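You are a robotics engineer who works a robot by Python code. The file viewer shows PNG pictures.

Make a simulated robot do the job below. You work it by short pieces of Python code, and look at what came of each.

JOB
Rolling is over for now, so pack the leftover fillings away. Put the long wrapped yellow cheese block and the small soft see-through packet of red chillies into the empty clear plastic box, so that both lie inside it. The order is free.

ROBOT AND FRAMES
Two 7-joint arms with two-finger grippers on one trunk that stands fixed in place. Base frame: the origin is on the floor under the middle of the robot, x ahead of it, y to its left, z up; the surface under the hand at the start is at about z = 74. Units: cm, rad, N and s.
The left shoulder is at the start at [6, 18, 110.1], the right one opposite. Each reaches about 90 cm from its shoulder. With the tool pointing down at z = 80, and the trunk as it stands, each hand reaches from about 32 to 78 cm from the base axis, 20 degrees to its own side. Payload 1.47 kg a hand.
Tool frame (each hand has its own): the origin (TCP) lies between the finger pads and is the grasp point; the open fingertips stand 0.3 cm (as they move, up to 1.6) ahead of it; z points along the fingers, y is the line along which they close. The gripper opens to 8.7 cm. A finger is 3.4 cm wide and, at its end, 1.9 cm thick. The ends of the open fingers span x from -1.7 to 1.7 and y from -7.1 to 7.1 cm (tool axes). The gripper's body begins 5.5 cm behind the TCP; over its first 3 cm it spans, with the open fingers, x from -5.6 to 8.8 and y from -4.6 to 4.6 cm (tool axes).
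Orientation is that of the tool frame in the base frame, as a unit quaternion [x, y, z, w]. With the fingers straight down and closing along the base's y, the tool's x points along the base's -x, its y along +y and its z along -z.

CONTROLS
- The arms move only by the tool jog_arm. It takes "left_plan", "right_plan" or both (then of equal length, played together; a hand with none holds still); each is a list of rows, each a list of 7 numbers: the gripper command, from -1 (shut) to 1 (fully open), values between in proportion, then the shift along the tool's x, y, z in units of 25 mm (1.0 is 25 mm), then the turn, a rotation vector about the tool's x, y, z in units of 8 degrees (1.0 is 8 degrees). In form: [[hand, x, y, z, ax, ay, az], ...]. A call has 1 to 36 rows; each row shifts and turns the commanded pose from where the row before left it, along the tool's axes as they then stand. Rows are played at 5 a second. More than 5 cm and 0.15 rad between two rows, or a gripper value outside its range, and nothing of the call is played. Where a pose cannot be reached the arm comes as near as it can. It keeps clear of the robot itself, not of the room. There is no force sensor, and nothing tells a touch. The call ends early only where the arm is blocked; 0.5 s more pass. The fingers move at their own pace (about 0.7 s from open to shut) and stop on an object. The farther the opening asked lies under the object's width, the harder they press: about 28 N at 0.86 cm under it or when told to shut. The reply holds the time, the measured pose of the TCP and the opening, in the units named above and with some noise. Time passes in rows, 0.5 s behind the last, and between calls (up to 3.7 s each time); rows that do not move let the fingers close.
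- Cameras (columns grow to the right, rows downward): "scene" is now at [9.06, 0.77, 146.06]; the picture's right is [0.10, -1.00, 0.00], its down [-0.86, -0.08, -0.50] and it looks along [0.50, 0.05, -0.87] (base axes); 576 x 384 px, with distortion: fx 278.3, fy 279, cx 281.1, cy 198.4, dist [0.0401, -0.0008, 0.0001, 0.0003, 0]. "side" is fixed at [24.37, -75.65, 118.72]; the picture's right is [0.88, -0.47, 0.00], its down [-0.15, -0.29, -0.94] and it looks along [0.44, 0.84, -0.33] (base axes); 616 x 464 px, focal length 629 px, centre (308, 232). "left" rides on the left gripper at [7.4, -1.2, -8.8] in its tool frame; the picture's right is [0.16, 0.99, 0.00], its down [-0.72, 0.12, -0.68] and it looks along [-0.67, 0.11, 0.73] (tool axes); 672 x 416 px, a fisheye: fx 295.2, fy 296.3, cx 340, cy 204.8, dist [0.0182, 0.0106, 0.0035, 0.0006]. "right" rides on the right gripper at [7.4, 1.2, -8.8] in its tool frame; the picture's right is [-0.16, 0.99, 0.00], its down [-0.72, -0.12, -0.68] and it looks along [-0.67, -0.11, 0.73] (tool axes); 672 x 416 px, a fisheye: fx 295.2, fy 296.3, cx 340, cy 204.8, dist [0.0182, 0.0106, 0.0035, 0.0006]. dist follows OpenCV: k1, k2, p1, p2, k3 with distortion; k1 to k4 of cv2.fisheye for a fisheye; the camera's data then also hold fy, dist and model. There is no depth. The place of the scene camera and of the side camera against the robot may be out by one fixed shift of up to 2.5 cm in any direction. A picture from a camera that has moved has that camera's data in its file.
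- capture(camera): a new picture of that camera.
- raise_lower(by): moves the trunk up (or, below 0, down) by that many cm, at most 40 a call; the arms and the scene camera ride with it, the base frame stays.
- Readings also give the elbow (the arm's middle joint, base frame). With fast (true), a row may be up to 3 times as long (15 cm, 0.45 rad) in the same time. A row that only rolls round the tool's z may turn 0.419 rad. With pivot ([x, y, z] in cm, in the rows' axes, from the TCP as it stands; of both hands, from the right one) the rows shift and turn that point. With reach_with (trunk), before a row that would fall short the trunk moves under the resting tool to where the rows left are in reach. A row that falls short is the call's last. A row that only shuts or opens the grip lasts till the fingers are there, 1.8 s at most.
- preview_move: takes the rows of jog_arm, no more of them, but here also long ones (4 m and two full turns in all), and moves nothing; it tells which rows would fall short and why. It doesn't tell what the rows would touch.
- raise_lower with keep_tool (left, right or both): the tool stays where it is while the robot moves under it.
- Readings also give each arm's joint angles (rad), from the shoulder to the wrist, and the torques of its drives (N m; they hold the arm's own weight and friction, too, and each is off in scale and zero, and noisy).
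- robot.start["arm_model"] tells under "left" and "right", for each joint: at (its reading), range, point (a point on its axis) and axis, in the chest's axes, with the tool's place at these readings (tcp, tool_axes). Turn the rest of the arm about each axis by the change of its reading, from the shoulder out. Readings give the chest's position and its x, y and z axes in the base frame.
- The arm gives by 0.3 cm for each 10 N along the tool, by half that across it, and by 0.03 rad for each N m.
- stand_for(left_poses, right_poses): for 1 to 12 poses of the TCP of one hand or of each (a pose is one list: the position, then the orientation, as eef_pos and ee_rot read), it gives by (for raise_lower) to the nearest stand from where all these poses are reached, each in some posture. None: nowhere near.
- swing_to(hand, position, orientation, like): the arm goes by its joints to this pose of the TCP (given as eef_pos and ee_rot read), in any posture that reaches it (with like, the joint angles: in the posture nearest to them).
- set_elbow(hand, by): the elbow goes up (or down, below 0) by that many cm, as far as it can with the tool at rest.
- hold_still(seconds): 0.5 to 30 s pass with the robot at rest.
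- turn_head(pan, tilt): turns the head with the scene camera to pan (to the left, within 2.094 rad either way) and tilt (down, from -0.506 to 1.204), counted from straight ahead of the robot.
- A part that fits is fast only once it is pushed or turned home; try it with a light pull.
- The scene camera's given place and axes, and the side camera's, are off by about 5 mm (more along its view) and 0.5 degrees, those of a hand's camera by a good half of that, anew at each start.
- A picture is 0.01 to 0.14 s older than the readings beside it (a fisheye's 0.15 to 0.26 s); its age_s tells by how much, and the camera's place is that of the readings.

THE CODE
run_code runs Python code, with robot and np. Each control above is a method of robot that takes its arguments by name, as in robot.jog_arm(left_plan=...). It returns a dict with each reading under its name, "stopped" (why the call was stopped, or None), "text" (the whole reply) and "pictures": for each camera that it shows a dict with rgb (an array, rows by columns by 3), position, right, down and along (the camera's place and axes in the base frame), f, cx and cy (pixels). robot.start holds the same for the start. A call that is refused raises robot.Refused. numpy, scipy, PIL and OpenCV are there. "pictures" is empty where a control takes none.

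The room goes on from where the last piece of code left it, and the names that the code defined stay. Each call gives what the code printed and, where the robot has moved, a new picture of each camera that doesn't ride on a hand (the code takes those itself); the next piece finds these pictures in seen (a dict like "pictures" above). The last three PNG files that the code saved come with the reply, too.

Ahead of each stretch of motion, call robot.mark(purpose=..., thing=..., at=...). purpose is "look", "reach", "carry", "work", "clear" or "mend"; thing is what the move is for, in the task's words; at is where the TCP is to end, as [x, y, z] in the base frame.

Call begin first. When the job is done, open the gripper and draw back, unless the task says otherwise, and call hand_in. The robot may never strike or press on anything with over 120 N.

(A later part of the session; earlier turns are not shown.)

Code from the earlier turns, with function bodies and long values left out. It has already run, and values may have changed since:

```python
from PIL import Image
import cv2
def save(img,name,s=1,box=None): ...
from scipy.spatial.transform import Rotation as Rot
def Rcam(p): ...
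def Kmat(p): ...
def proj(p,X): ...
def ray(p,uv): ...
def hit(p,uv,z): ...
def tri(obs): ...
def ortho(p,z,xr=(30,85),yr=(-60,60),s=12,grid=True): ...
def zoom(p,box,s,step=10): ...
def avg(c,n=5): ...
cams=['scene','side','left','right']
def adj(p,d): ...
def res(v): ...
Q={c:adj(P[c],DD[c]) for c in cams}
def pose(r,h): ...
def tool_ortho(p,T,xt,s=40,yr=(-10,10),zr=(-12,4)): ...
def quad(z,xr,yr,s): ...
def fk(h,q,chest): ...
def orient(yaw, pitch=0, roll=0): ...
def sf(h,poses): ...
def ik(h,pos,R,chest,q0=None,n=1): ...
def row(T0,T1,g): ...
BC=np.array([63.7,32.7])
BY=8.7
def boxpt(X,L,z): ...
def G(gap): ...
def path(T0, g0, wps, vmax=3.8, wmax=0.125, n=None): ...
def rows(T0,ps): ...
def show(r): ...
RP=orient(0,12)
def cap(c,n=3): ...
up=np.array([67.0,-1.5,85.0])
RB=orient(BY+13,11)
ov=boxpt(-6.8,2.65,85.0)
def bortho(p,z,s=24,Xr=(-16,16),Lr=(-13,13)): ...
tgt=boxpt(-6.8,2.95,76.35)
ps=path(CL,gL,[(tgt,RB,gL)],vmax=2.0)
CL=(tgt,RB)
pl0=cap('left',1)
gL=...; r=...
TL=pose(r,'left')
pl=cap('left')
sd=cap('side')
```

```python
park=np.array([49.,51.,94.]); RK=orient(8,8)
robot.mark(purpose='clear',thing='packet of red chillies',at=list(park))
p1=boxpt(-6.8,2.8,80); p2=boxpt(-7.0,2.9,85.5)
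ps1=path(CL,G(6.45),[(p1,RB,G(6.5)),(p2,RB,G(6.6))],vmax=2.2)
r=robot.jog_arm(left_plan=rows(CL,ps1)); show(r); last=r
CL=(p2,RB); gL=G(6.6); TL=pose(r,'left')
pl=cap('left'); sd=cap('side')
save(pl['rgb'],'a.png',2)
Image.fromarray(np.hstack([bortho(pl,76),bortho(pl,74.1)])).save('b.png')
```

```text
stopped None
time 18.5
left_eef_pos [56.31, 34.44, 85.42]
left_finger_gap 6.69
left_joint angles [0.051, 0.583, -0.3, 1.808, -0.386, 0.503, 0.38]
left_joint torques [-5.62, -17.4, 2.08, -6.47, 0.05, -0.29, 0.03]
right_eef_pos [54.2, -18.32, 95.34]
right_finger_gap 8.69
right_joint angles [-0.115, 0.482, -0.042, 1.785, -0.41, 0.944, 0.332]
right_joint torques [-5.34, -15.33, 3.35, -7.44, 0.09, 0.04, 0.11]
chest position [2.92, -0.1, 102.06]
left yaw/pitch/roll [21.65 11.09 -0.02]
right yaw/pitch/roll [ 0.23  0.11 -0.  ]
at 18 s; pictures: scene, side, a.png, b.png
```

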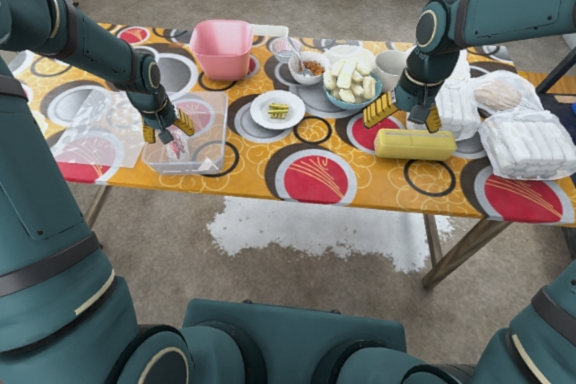

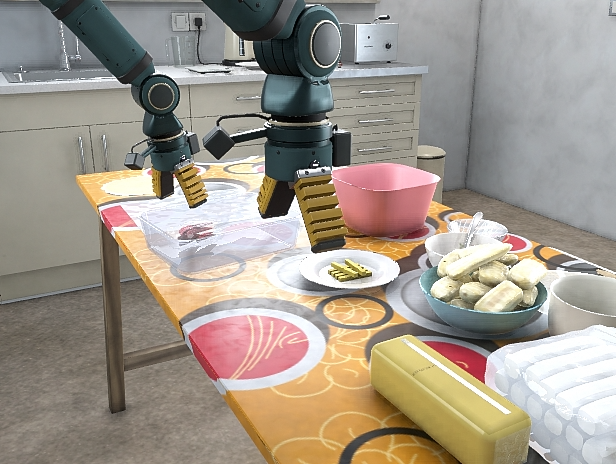

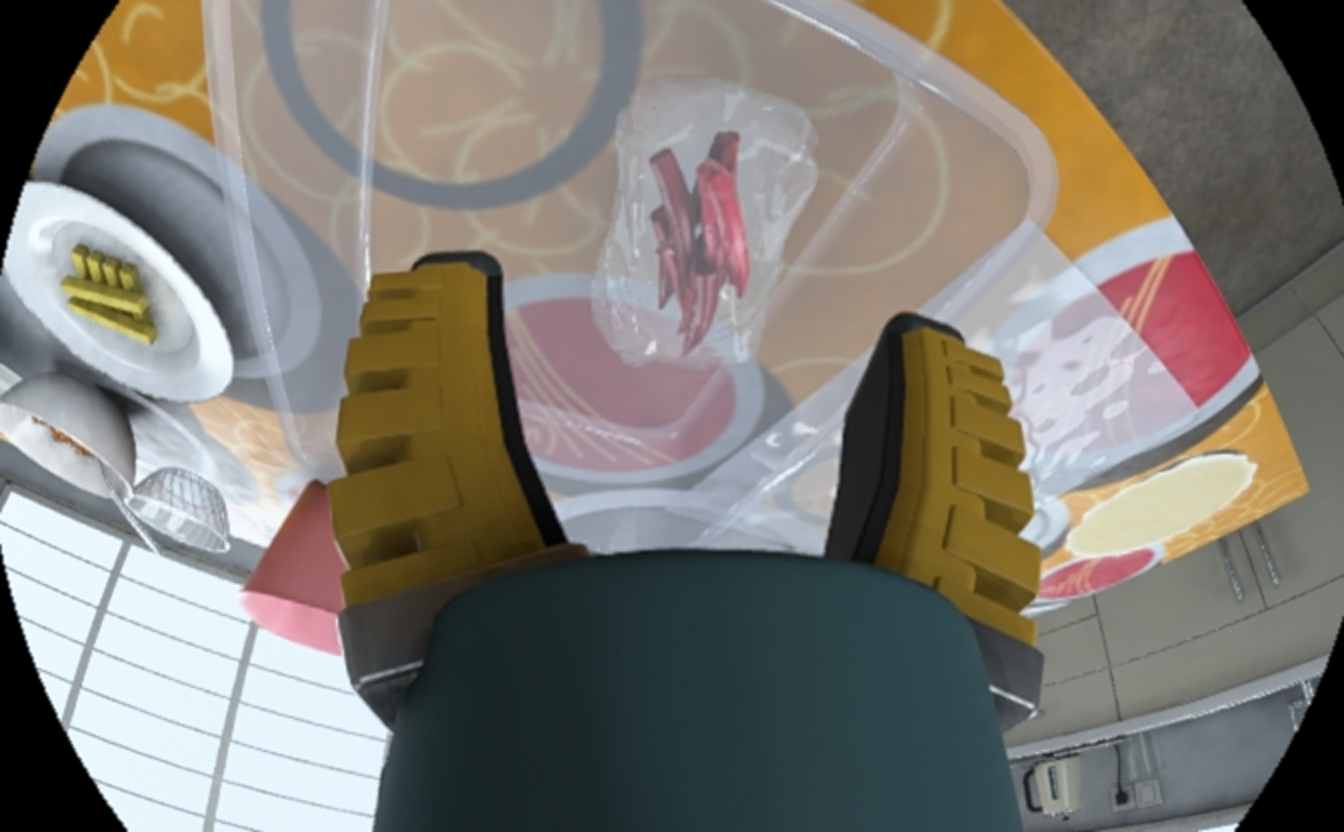

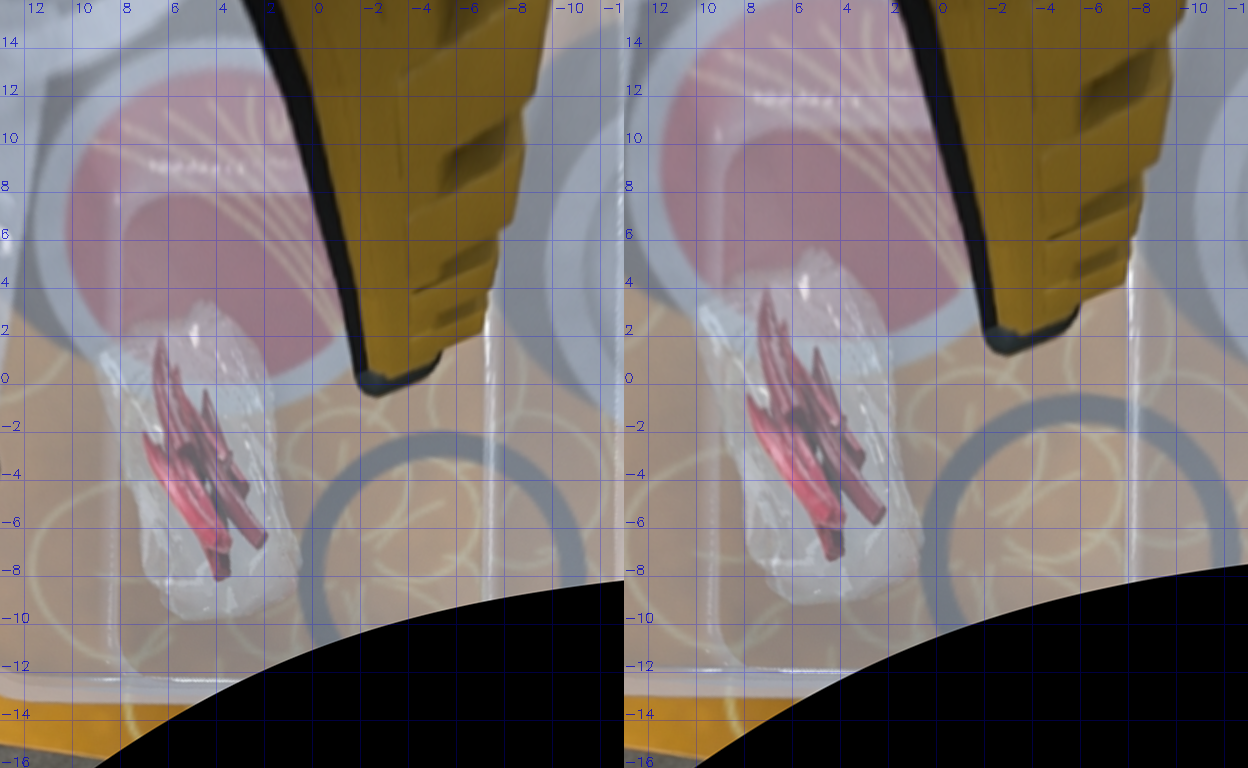

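```python
park=np.array([49.,52.,95.]); RK=orient(14,6)
robot.mark(purpose='clear',thing='packet of red chillies',at=list(park))
ps=path(CL,gL,[(park,RK,1.0)],vmax=3.8)
r=robot.jog_arm(left_plan=rows(CL,ps)); show(r); last=r
CL=(park,RK); gL=1.0; TL=pose(r,'left'); TR=pose(r,'right')
Q2={c:cap(c) for c in cams}
Image.fromarray(np.vstack([np.hstack([bortho(Q2[c],z,16) for c in cams]) for z in (80.5,74.1)])).save('a.png')
ch=np.array(last['chest position'])
for pit in (20,25,30):
    for X in (0,1.5,3):
        p=boxpt(X,-2.5,79.2); R=orient(13,pit,0)
        t=robot.preview_move(right_plan=[row(TR,(p+[0,0,10],R),0.5),row((p+[0,0,10],R),(p,R),0.5)])['text']
        e,q=ik('right',p,R,ch)
        print(pit,X,round(e,2),round(q[3],2),t[:130].replace('\n',' | '))
```

```text
stopped None
time 20.6
left_eef_pos [49.01, 51.8, 94.85]
left_finger_gap 8.56
left_joint angles [0.45, 0.38, -0.182, 1.602, -0.23, 0.873, -0.26]
left_joint torques [-4.39, -18.28, 2.82, -7.04, 0.09, -0.18, 0.03]
right_eef_pos [54.19, -18.32, 95.35]
right_finger_gap 8.69
right_joint angles [-0.115, 0.482, -0.042, 1.785, -0.41, 0.944, 0.332]
right_joint torques [-5.71, -15.33, 3.36, -7.48, 0.0, 0.08, 0.1]
chest position [2.91, -0.1, 102.06]
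left yaw/pitch/roll [14.15  6.23 -0.08]
right yaw/pitch/roll [ 0.23  0.11 -0.  ]
20 0 0.0 0.44 every row is in reach
20 1.5 0.6 0.21 right hand would fall short: row 1, 2 (row 1: the arm is stretched; short by 1.2 cm and 0.017 rad; no clear posture reaches the la
20 3 1.55 0.21 right hand would fall short: row 1, 2 (row 1: the arm is stretched; short by 3.0 cm and 0.017 rad; no clear posture reaches the la
25 0 0.0 0.66 every row is in reach
25 1.5 0.0 0.45 every row is in reach
25 3 0.57 0.21 right hand would fall short: row 1, 2 (row 1: the arm is stretched; short by 1.0 cm and 0.0 rad; no clear posture reaches the last
30 0 0.0 0.8 every row is in reach
30 1.5 0.0 0.66 every row is in reach
30 3 0.0 0.45 every row is in reach
at 21 s; pictures: scene, side, a.png
```

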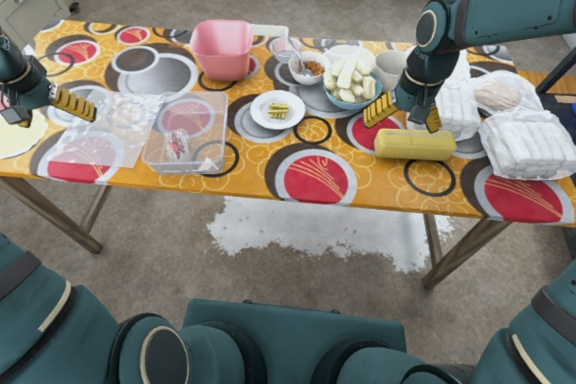

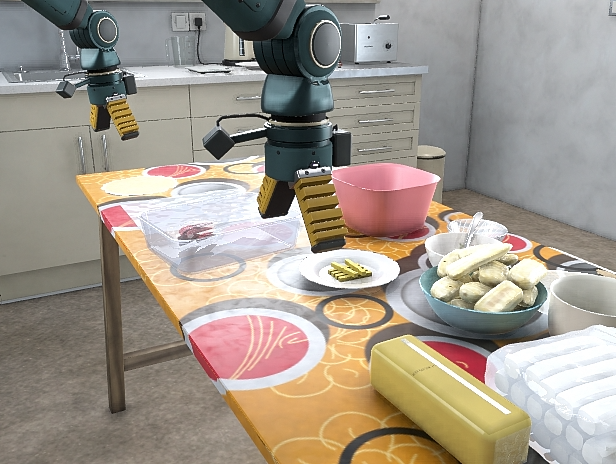

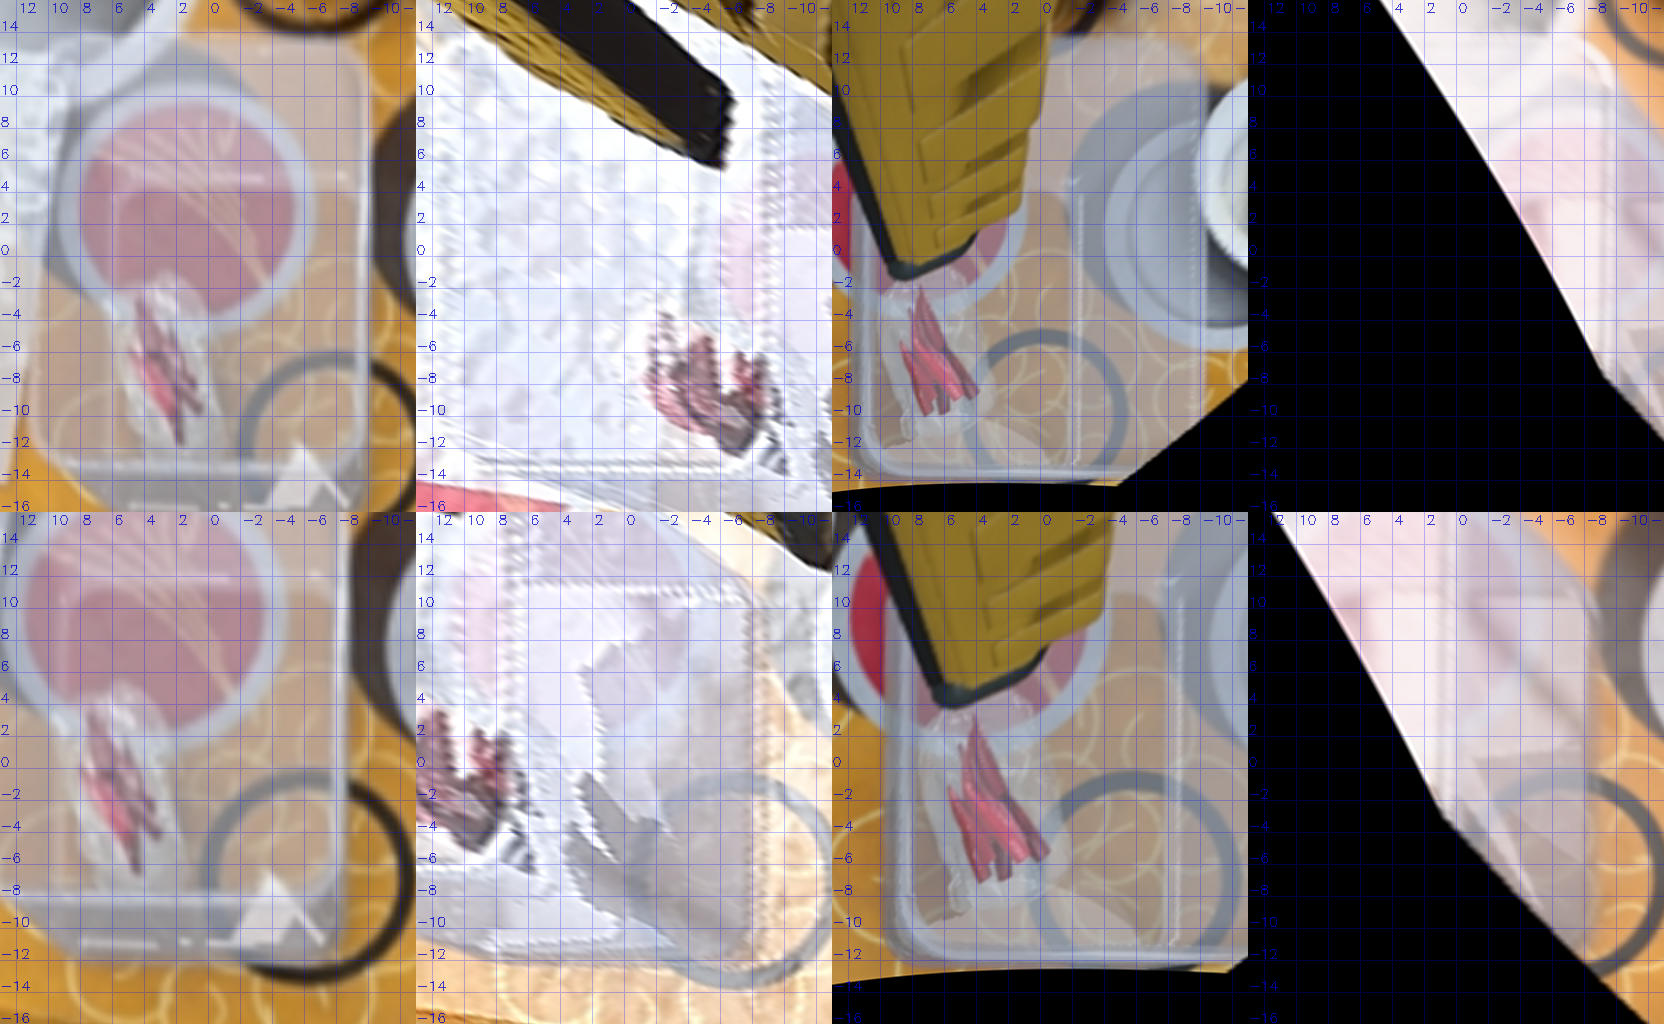

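```python
def cheese_pts(c,yaw,L,W,Hh,r,z0):
    u=np.random.RandomState(0).randn(1500,3); u/=np.linalg.norm(u,axis=1)[:,None]
    pts=np.sign(u)*(np.array([W,L,Hh])/2-r)+r*u
    return Rot.from_euler('z',yaw,degrees=True).apply(pts)+[c[0],c[1],z0+Hh/2]
def overlay(p,pts,box,s):
    a=zoom(p,box,s,20); uv=(proj(p,pts)-[box[0],box[1]]+.5)*s
    cv2.polylines(a,[cv2.convexHull(uv.astype(np.int32))],True,(255,0,255),1); return a
cp=cheese_pts((65.85,-30.2),1.3,20,6.3,6.2,.8,73.72)
def tile(ims):
    h=max(i.shape[0] for i in ims); return np.hstack([np.pad(i,((0,h-i.shape[0]),(0,0),(0,0))) for i in ims])
def bb(p,pts,m=12):
    uv=proj(p,pts); H,W=p['rgb'].shape[:2]
    return (max(0,int(uv[:,0].min()-m)),max(0,int(uv[:,1].min()-m)),min(W,int(uv[:,0].max()+m)),min(H,int(uv[:,1].max()+m)))
Image.fromarray(tile([overlay(Q2['right'],cp,bb(Q2['right'],cp),4),overlay(Q2['side'],cp,bb(Q2['side'],cp),4)])).save('a.png')
Image.fromarray(tile([overlay(Q2['scene'],cp,bb(Q2['scene'],cp),7),overlay(Q['right'],cp,bb(Q['right'],cp),4)])).save('b.png')
Image.fromarray(np.vstack([np.hstack([ortho(Q2[c],z,(60,82),(-46,-18),18) for c in ('scene','side','right')]) for z in (77,79.5)])).save('c.png')
```

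```text
at 21 s; pictures: a.png, b.png, c.png
```

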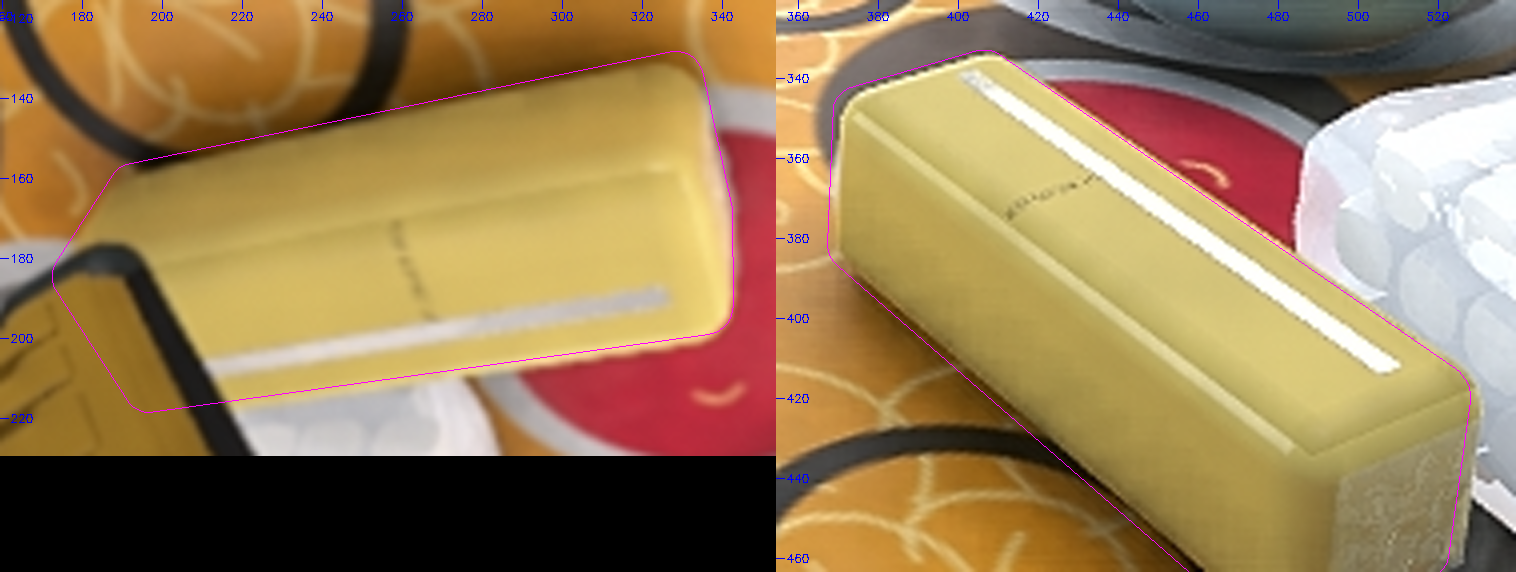

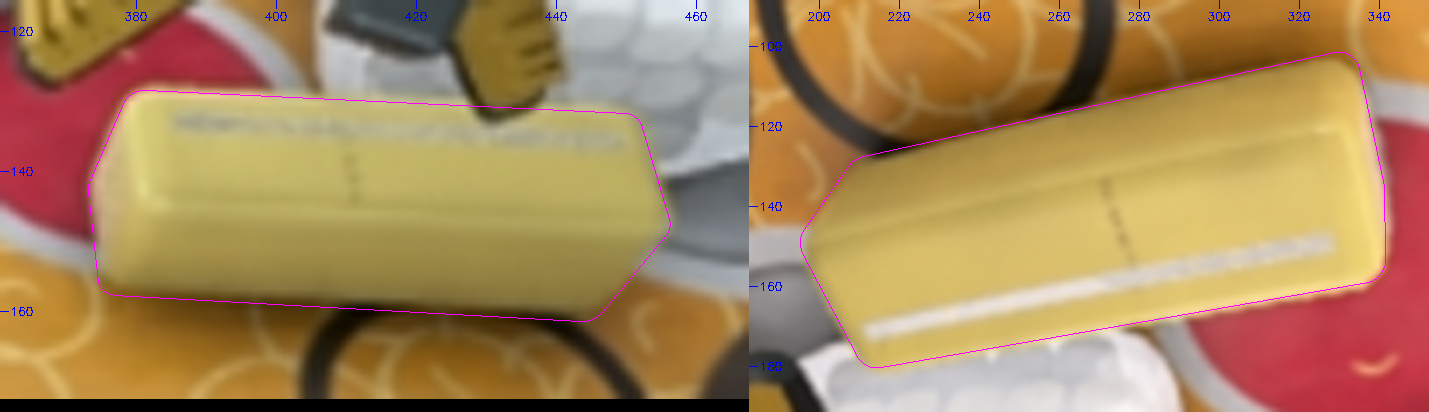

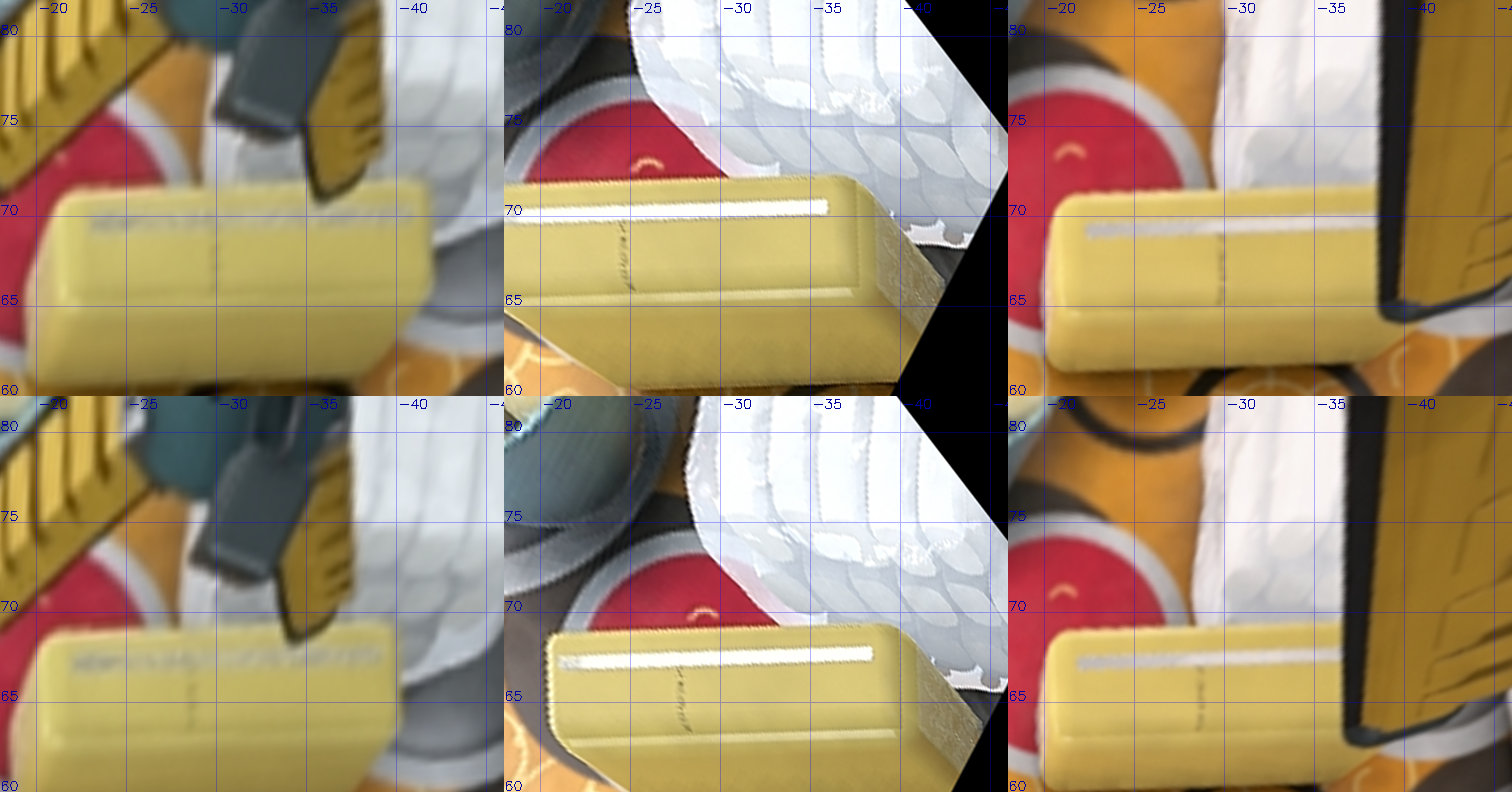

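```python
BC0,BY0=BC.copy(),BY
BC=boxpt(-0.3,0.85,0)[:2]; BY=7.7; print(BC)
RC=orient(91.3,25)
gpos=np.array([65.97,-28.7,79.05]); preC=np.array([65.97,-29.6,85.0])
gR=G(7.0)
CR=TR
ps=path(CR,1.0,[((63,-27.5,90.5),orient(65,18),gR),(preC,RC,gR)],vmax=3.5,wmax=0.14)
ps=[(p,R,1.0 if i<3 else gR) for i,(p,R,g) in enumerate(ps)]
RPl=orient(12.5,25); put=boxpt(1.0,-2.85,79.4)
rest=[(gpos,RC,gR),(gpos+[-1,0,6],RC,gR),(np.array([61,-5,87]),orient(55,25),gR),(np.array([62,18,89]),orient(20,25),gR),(put+[0,0,9.5],RPl,gR),(put,RPl,gR)]
print(len(ps),put,robot.preview_move(right_plan=rows(CR,ps+rest))['text'])
q=None
for p,R,g in rest:
    e,q=ik('right',p,R,ch,q0=q); print(round(e,2),q)
```

```text
[63.27 33.49]
15 [64.65 30.8  79.4 ] every row is in reach
0.0 [ 0.57  1.07  0.51  1.12 -0.42  1.08 -1.68]
0.0 [ 0.57  0.95  0.54  1.19 -0.39  1.13 -1.64]
0.0 [-0.05  0.74  0.12  1.74 -0.23  0.42 -0.68]
0.0 [-0.83  1.08 -0.39  1.37 -0.11  0.51  0.34]
0.0 [-0.84  1.5  -0.41  0.55 -0.08  0.97  0.58]
0.0 [-0.81  1.64 -0.42  0.54 -0.08  0.85  0.62]
at 21 s; pictures: scene, side
```

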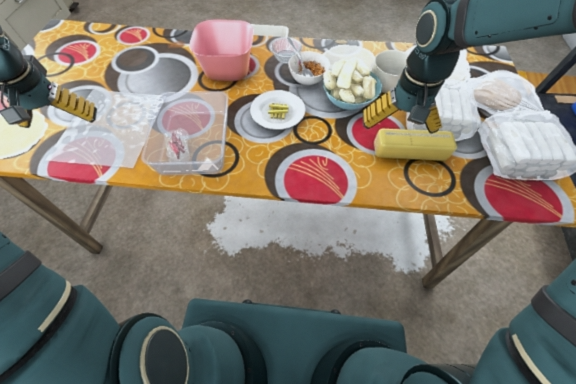

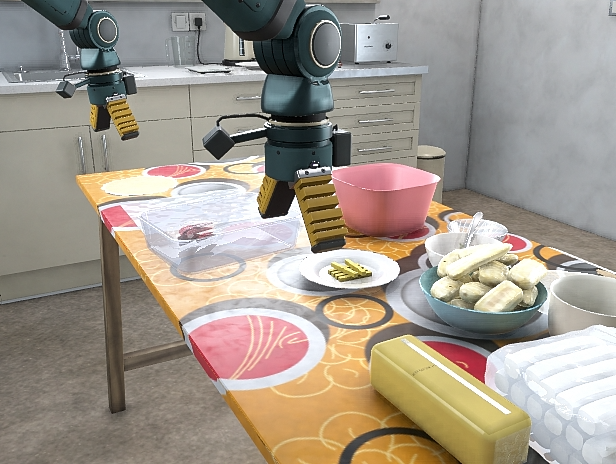

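```python
robot.mark(purpose='reach',thing='yellow cheese block',at=list(gpos))
r=robot.jog_arm(right_plan=rows(CR,ps)); show(r); last=r
CR=(preC,RC); TR=pose(r,'right')
pr=cap('right'); sd=cap('side')
cp=cheese_pts((66.0,-30.2),1.3,20,6.2,6.2,.8,73.72)
Image.fromarray(overlay(pr,cp,(0,0,672,416),2)).save('a.png')
Image.fromarray(np.hstack([tool_ortho(pr,TR,1.7),ortho(pr,79.7,(58,78),(-44,-18),30)])).save('b.png')
```

```text
stopped None
time 24.0
left_eef_pos [49.0, 51.79, 94.84]
left_finger_gap 8.56
left_joint angles [0.45, 0.38, -0.182, 1.602, -0.23, 0.871, -0.258]
left_joint torques [-4.33, -18.57, 3.16, -7.26, 0.14, -0.26, 0.07]
right_eef_pos [65.75, -29.69, 85.02]
right_finger_gap 7.09
right_joint angles [0.538, 0.967, 0.473, 1.124, -0.328, 1.161, -1.693]
right_joint torques [-7.25, -23.2, 6.0, -5.86, 0.46, -0.04, 0.17]
chest position [2.9, -0.1, 102.07]
left yaw/pitch/roll [14.15  6.23 -0.08]
right yaw/pitch/roll [90.95 25.24  0.2 ]
Traceback (most recent call last):
  File "code23", line 8, in <module>
    Image.fromarray(np.hstack([tool_ortho(pr,TR,1.7),ortho(pr,79.7,(58,78),(-44,-18),30)])).save('b.png')
                    ~~~~~~~~~^^^^^^^^^^^^^^^^^^^^^^^^^^^^^^^^^^^^^^^^^^^^^^^^^^^^^^^^^^^^^
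ValueError: all the input array dimensions except for the concatenation axis must match exactly, but along dimension 0, the array at index 0 has size 640 and the array at index 1 has size 600
at 24 s; pictures: scene, side, a.png
```

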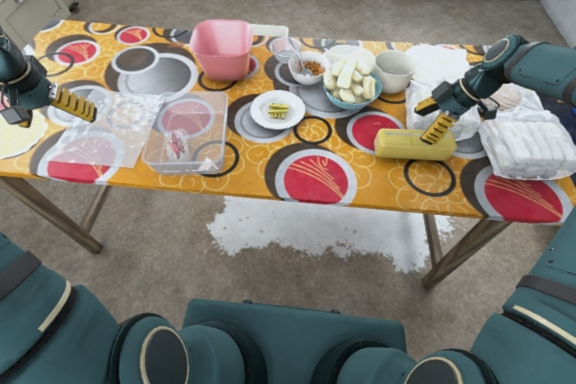

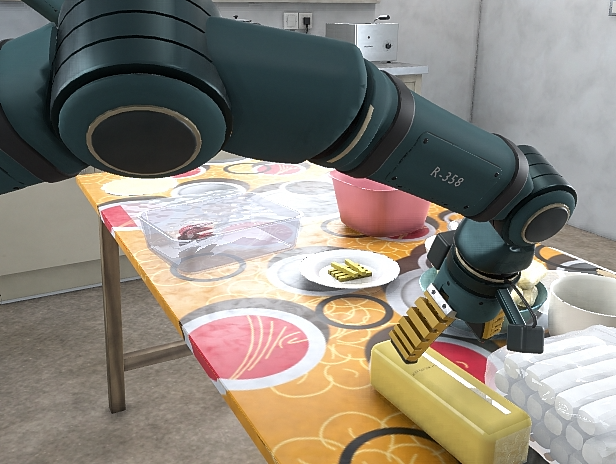

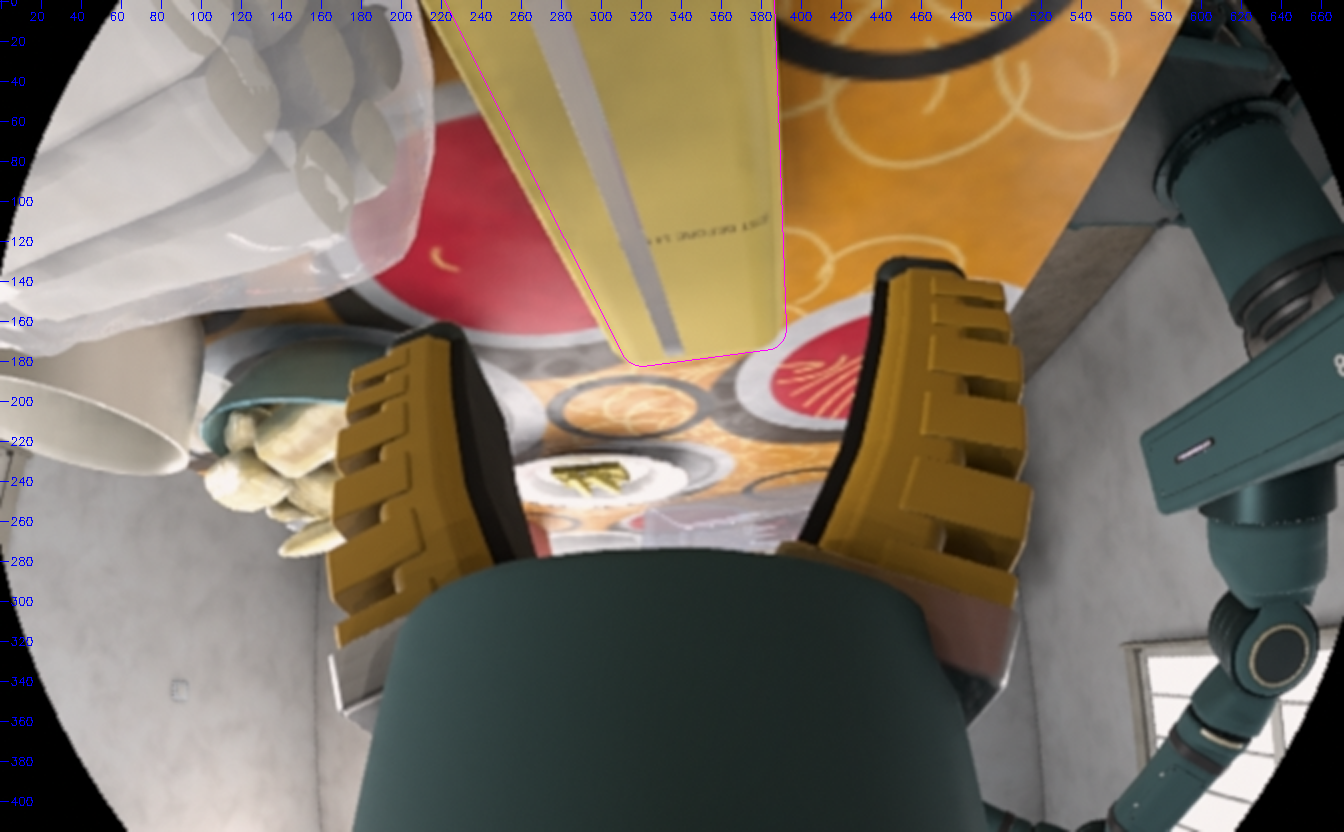

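```python
Image.fromarray(tile([tool_ortho(pr,TR,1.7),ortho(pr,79.4,(58,78),(-44,-18),30)])).save('b.png')
print(pr['position'])
```

```text
[ 64.97 -40.1   89.8 ]
at 24 s; pictures: b.png
```

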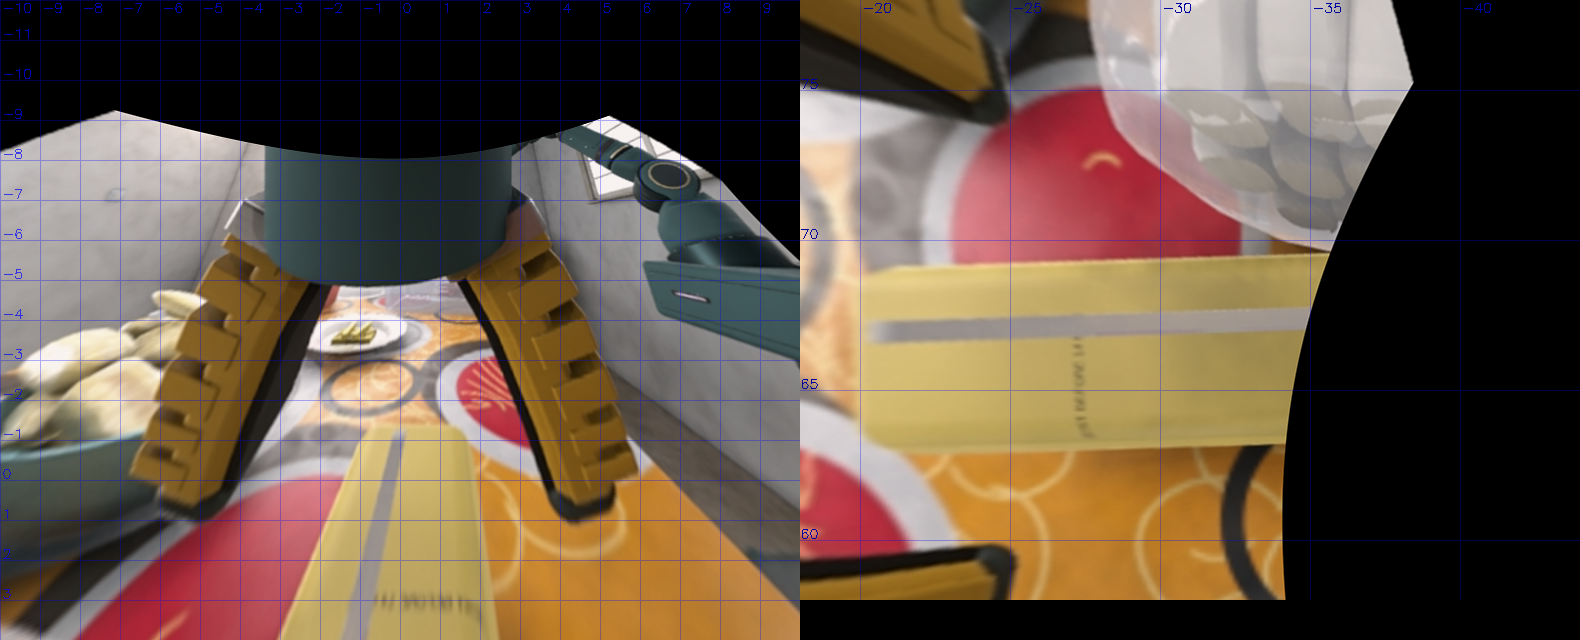

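```python
RC=orient(91.6,25)
gpos=np.array([66.1,-28.7,78.95])
robot.mark(purpose='reach',thing='yellow cheese block',at=list(gpos))
ps=path(CR,gR,[(gpos,RC,gR)],vmax=2.0)
r=robot.jog_arm(right_plan=rows(CR,ps)); show(r); last=r
CR=(gpos,RC); TR=pose(r,'right')
pr=cap('right'); sd=cap('side')
save(pr['rgb'],'a.png',2)
Image.fromarray(tile([tool_ortho(pr,TR,1.7),zoom(sd,(350,280,560,440),4,20)])).save('b.png')
```

```text
stopped None
time 25.7
left_eef_pos [48.98, 51.8, 94.84]
left_finger_gap 8.56
left_joint angles [0.45, 0.38, -0.182, 1.602, -0.23, 0.871, -0.258]
left_joint torques [-4.14, -17.89, 2.89, -7.13, 0.16, -0.1, -0.05]
right_eef_pos [65.94, -28.75, 78.95]
right_finger_gap 7.11
right_joint angles [0.538, 1.065, 0.449, 1.112, -0.353, 1.079, -1.716]
right_joint torques [-7.14, -22.6, 5.45, -5.74, 0.3, 0.11, 0.11]
chest position [2.89, -0.09, 102.07]
left yaw/pitch/roll [14.15  6.23 -0.08]
right yaw/pitch/roll [91.37 24.99  0.19]
at 26 s; pictures: scene, side, a.png, b.png
```

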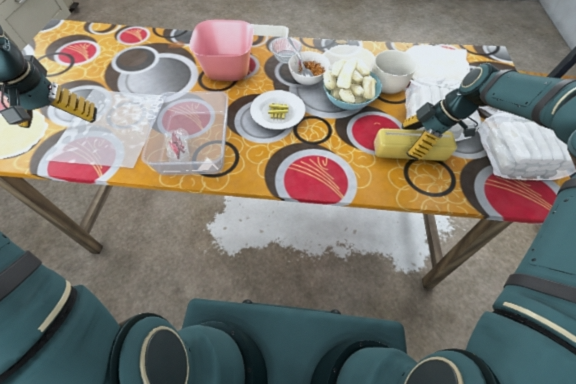

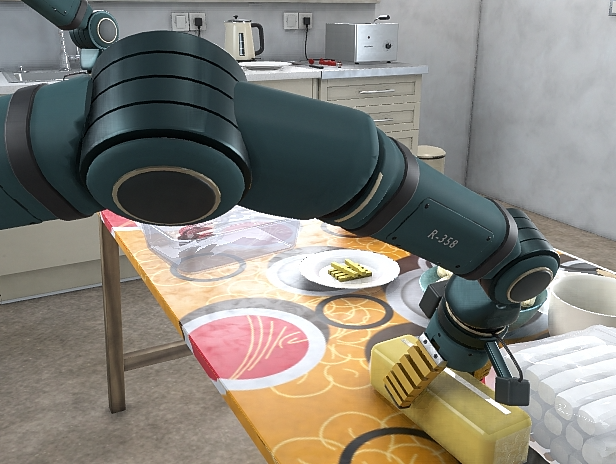

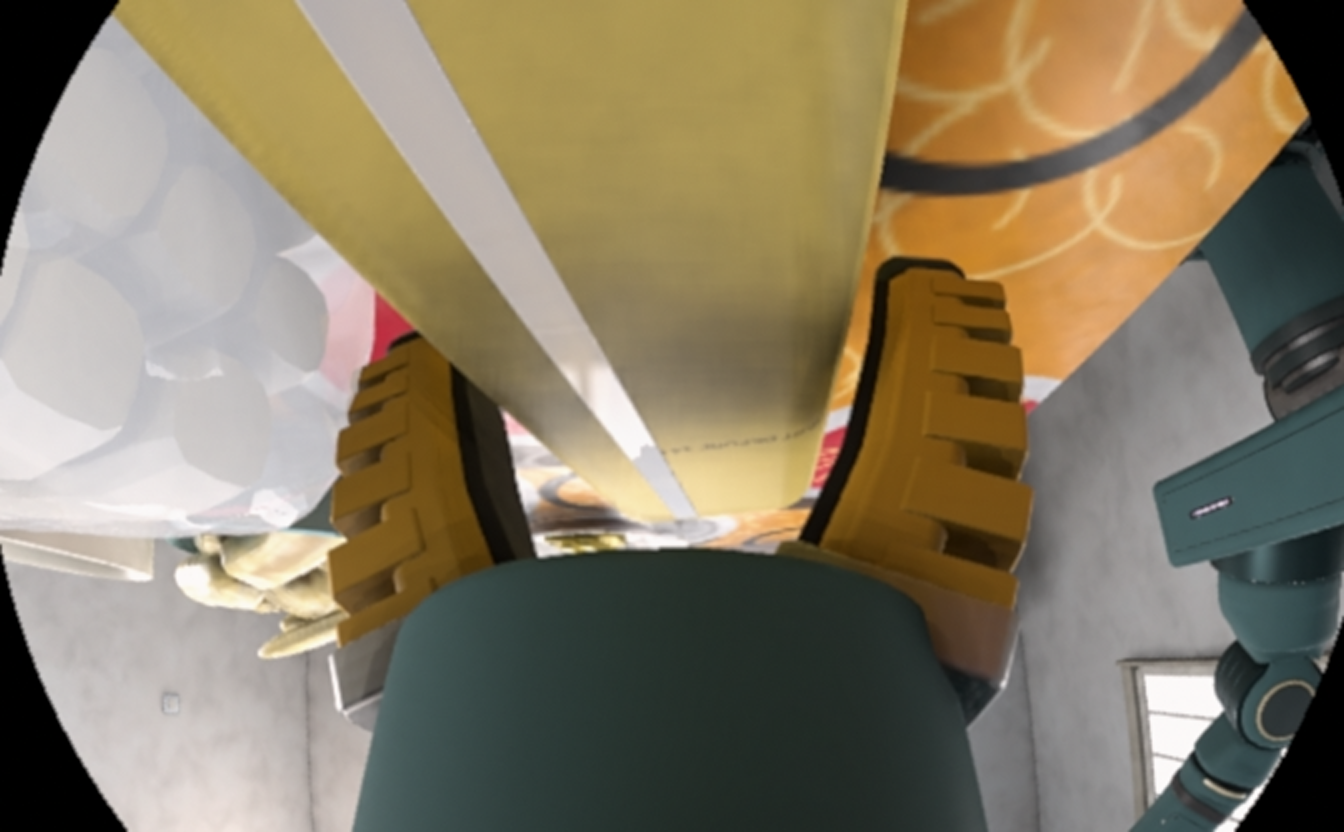

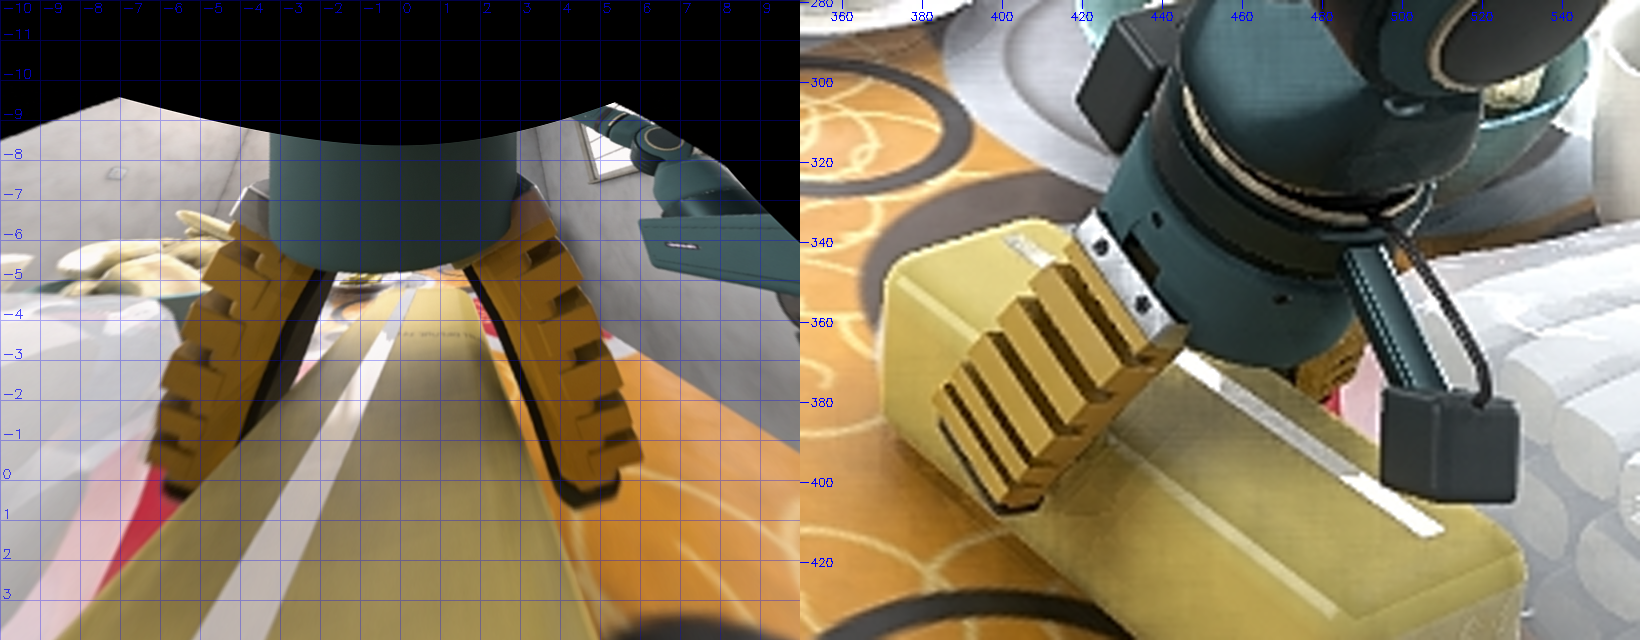

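```python
gR=-1.0
r=robot.jog_arm(right_plan=[[gR,0,0,0,0,0,0]]); print(r['right_finger_gap'],r['right_eef_pos'],r['right_joint torques'])
pr0=cap('right'); sd0=cap('side'); TR0=pose(r,'right')
save(pr0['rgb'],'a.png',2)
Image.fromarray(tile([tool_ortho(pr0,TR0,1.7),zoom(sd0,(350,280,560,440),4,20)])).save('b.png')
last=r
```

```text
7.21 [65.94, -28.66, 78.9] [-7.24, -22.72, 6.1, -6.18, 0.49, 0.12, 0.06]
at 27 s; pictures: scene, side, a.png, b.png
```

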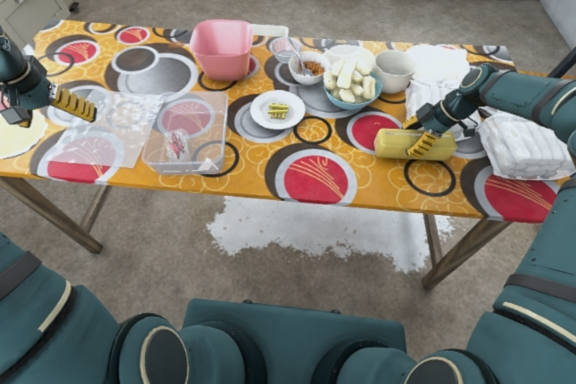

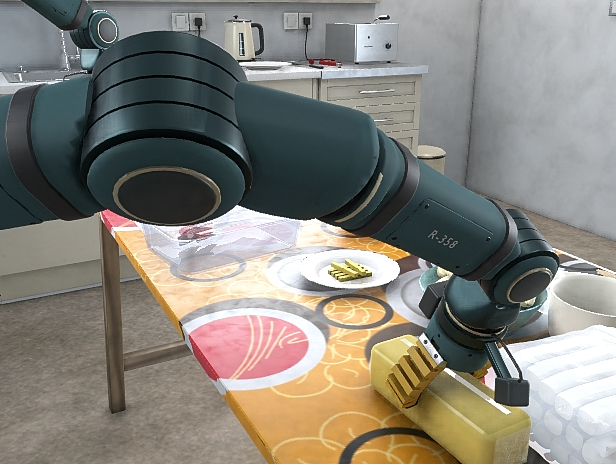

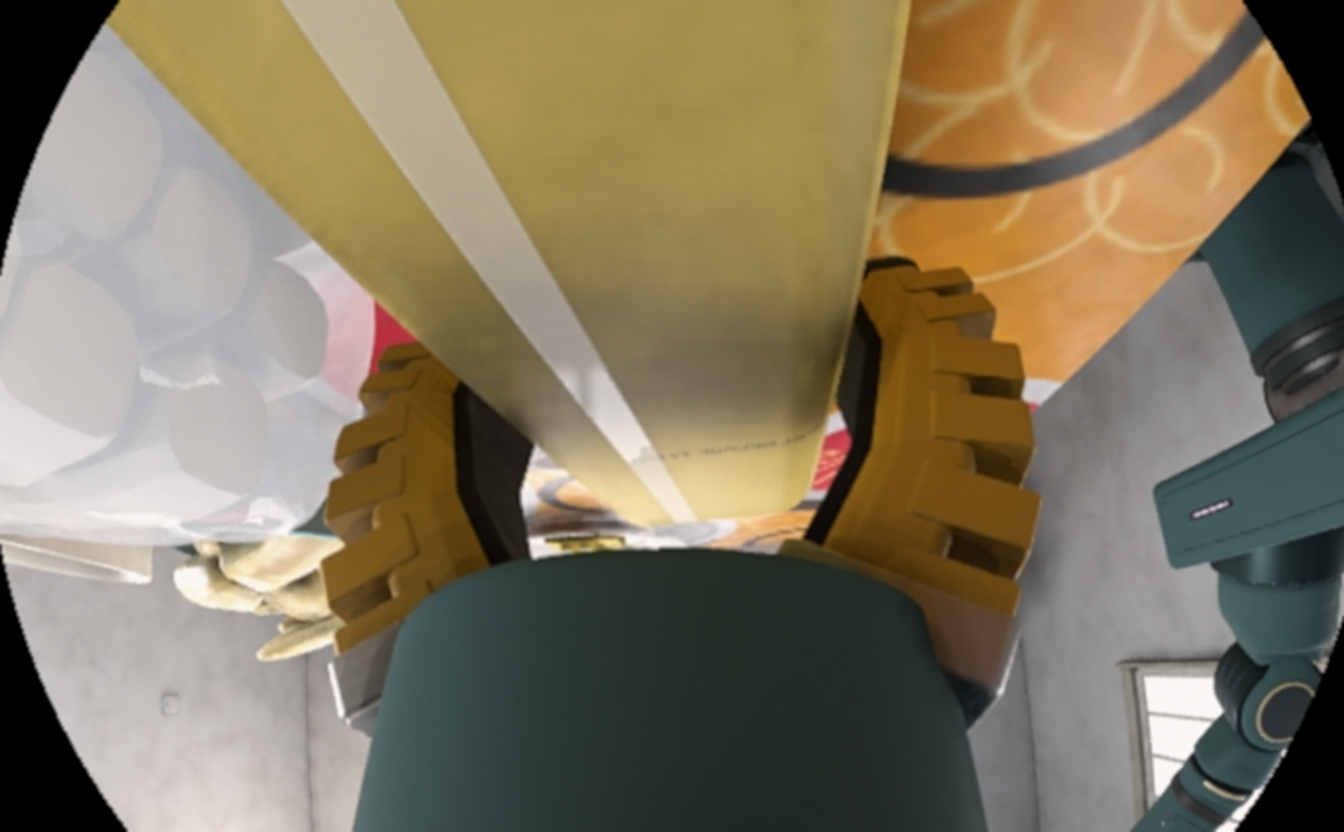

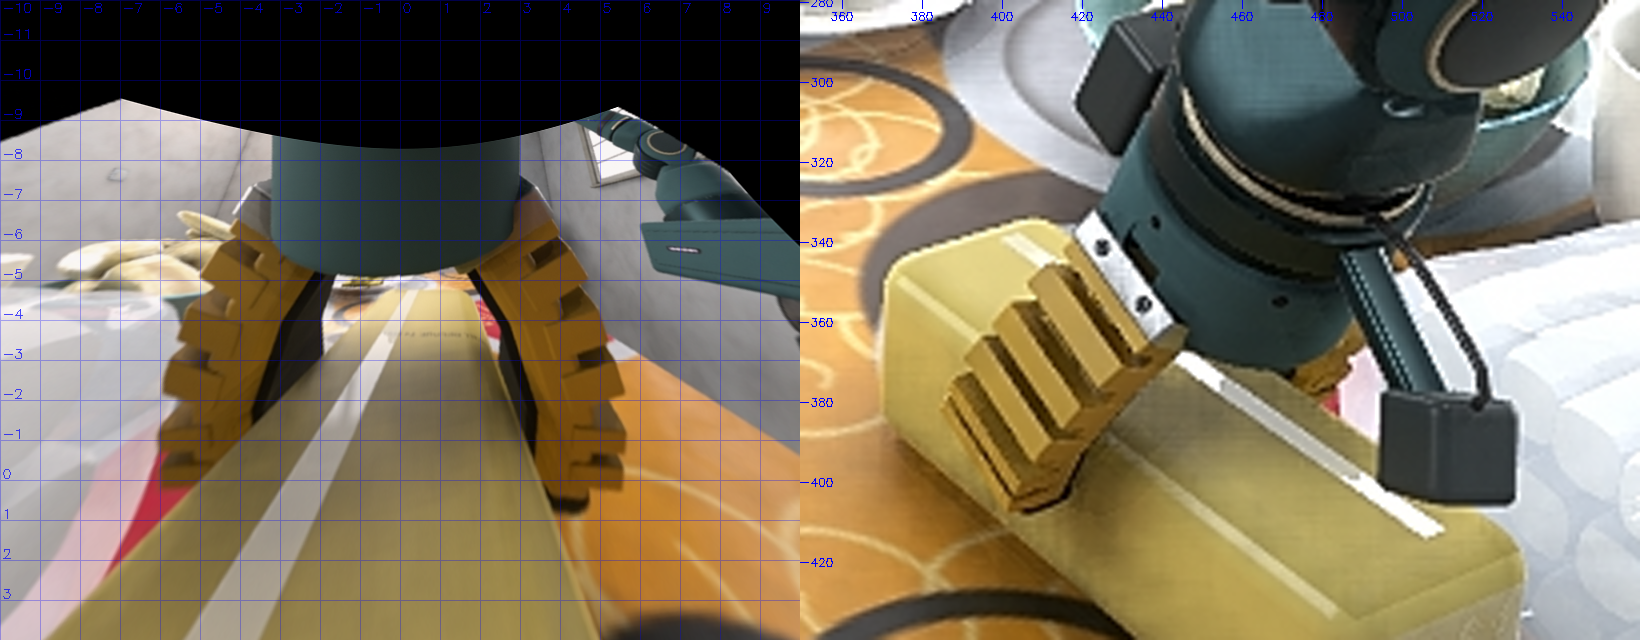

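```python
robot.mark(purpose='carry',thing='yellow cheese block',at=list(put))
up=gpos+[-0.7,0.3,3.2]
ps=path(CR,gR,[(up,RC,gR)],vmax=1.3)
r=robot.jog_arm(right_plan=rows(CR,ps)); show(r); last=r
CR=(up,RC); TR=pose(r,'right')
pr=cap('right'); sd=cap('side'); sc=cap('scene')
cp0=cheese_pts((66.15,-30.25),1.5,20,6.2,6.2,.8,73.72)
cl=TR0[1].inv().apply(cp0-TR0[0])
cp=TR[1].apply(cl)+TR[0]
save(np.vstack([pr0['rgb'],pr['rgb']]),'a.png',1.3)
Image.fromarray(tile([overlay(sd,cp,(340,270,560,464),4),overlay(sc,cp,bb(sc,cp),6)])).save('b.png')
```

```text
stopped None
time 28.4
left_eef_pos [49.06, 51.8, 94.86]
left_finger_gap 8.56
left_joint angles [0.45, 0.38, -0.182, 1.6, -0.23, 0.873, -0.258]
left_joint torques [-4.77, -19.0, 2.58, -7.84, 0.09, -0.2, 0.01]
right_eef_pos [65.39, -28.43, 82.07]
right_finger_gap 0.01
right_joint angles [0.538, 0.991, 0.459, 1.173, -0.339, 1.089, -1.689]
right_joint torques [-7.39, -22.37, 6.64, -5.99, 0.53, 0.23, 0.05]
chest position [2.93, -0.11, 102.06]
left yaw/pitch/roll [14.15  6.23 -0.08]
right yaw/pitch/roll [91.37 24.99  0.19]
at 28 s; pictures: scene, side, a.png, b.png
```

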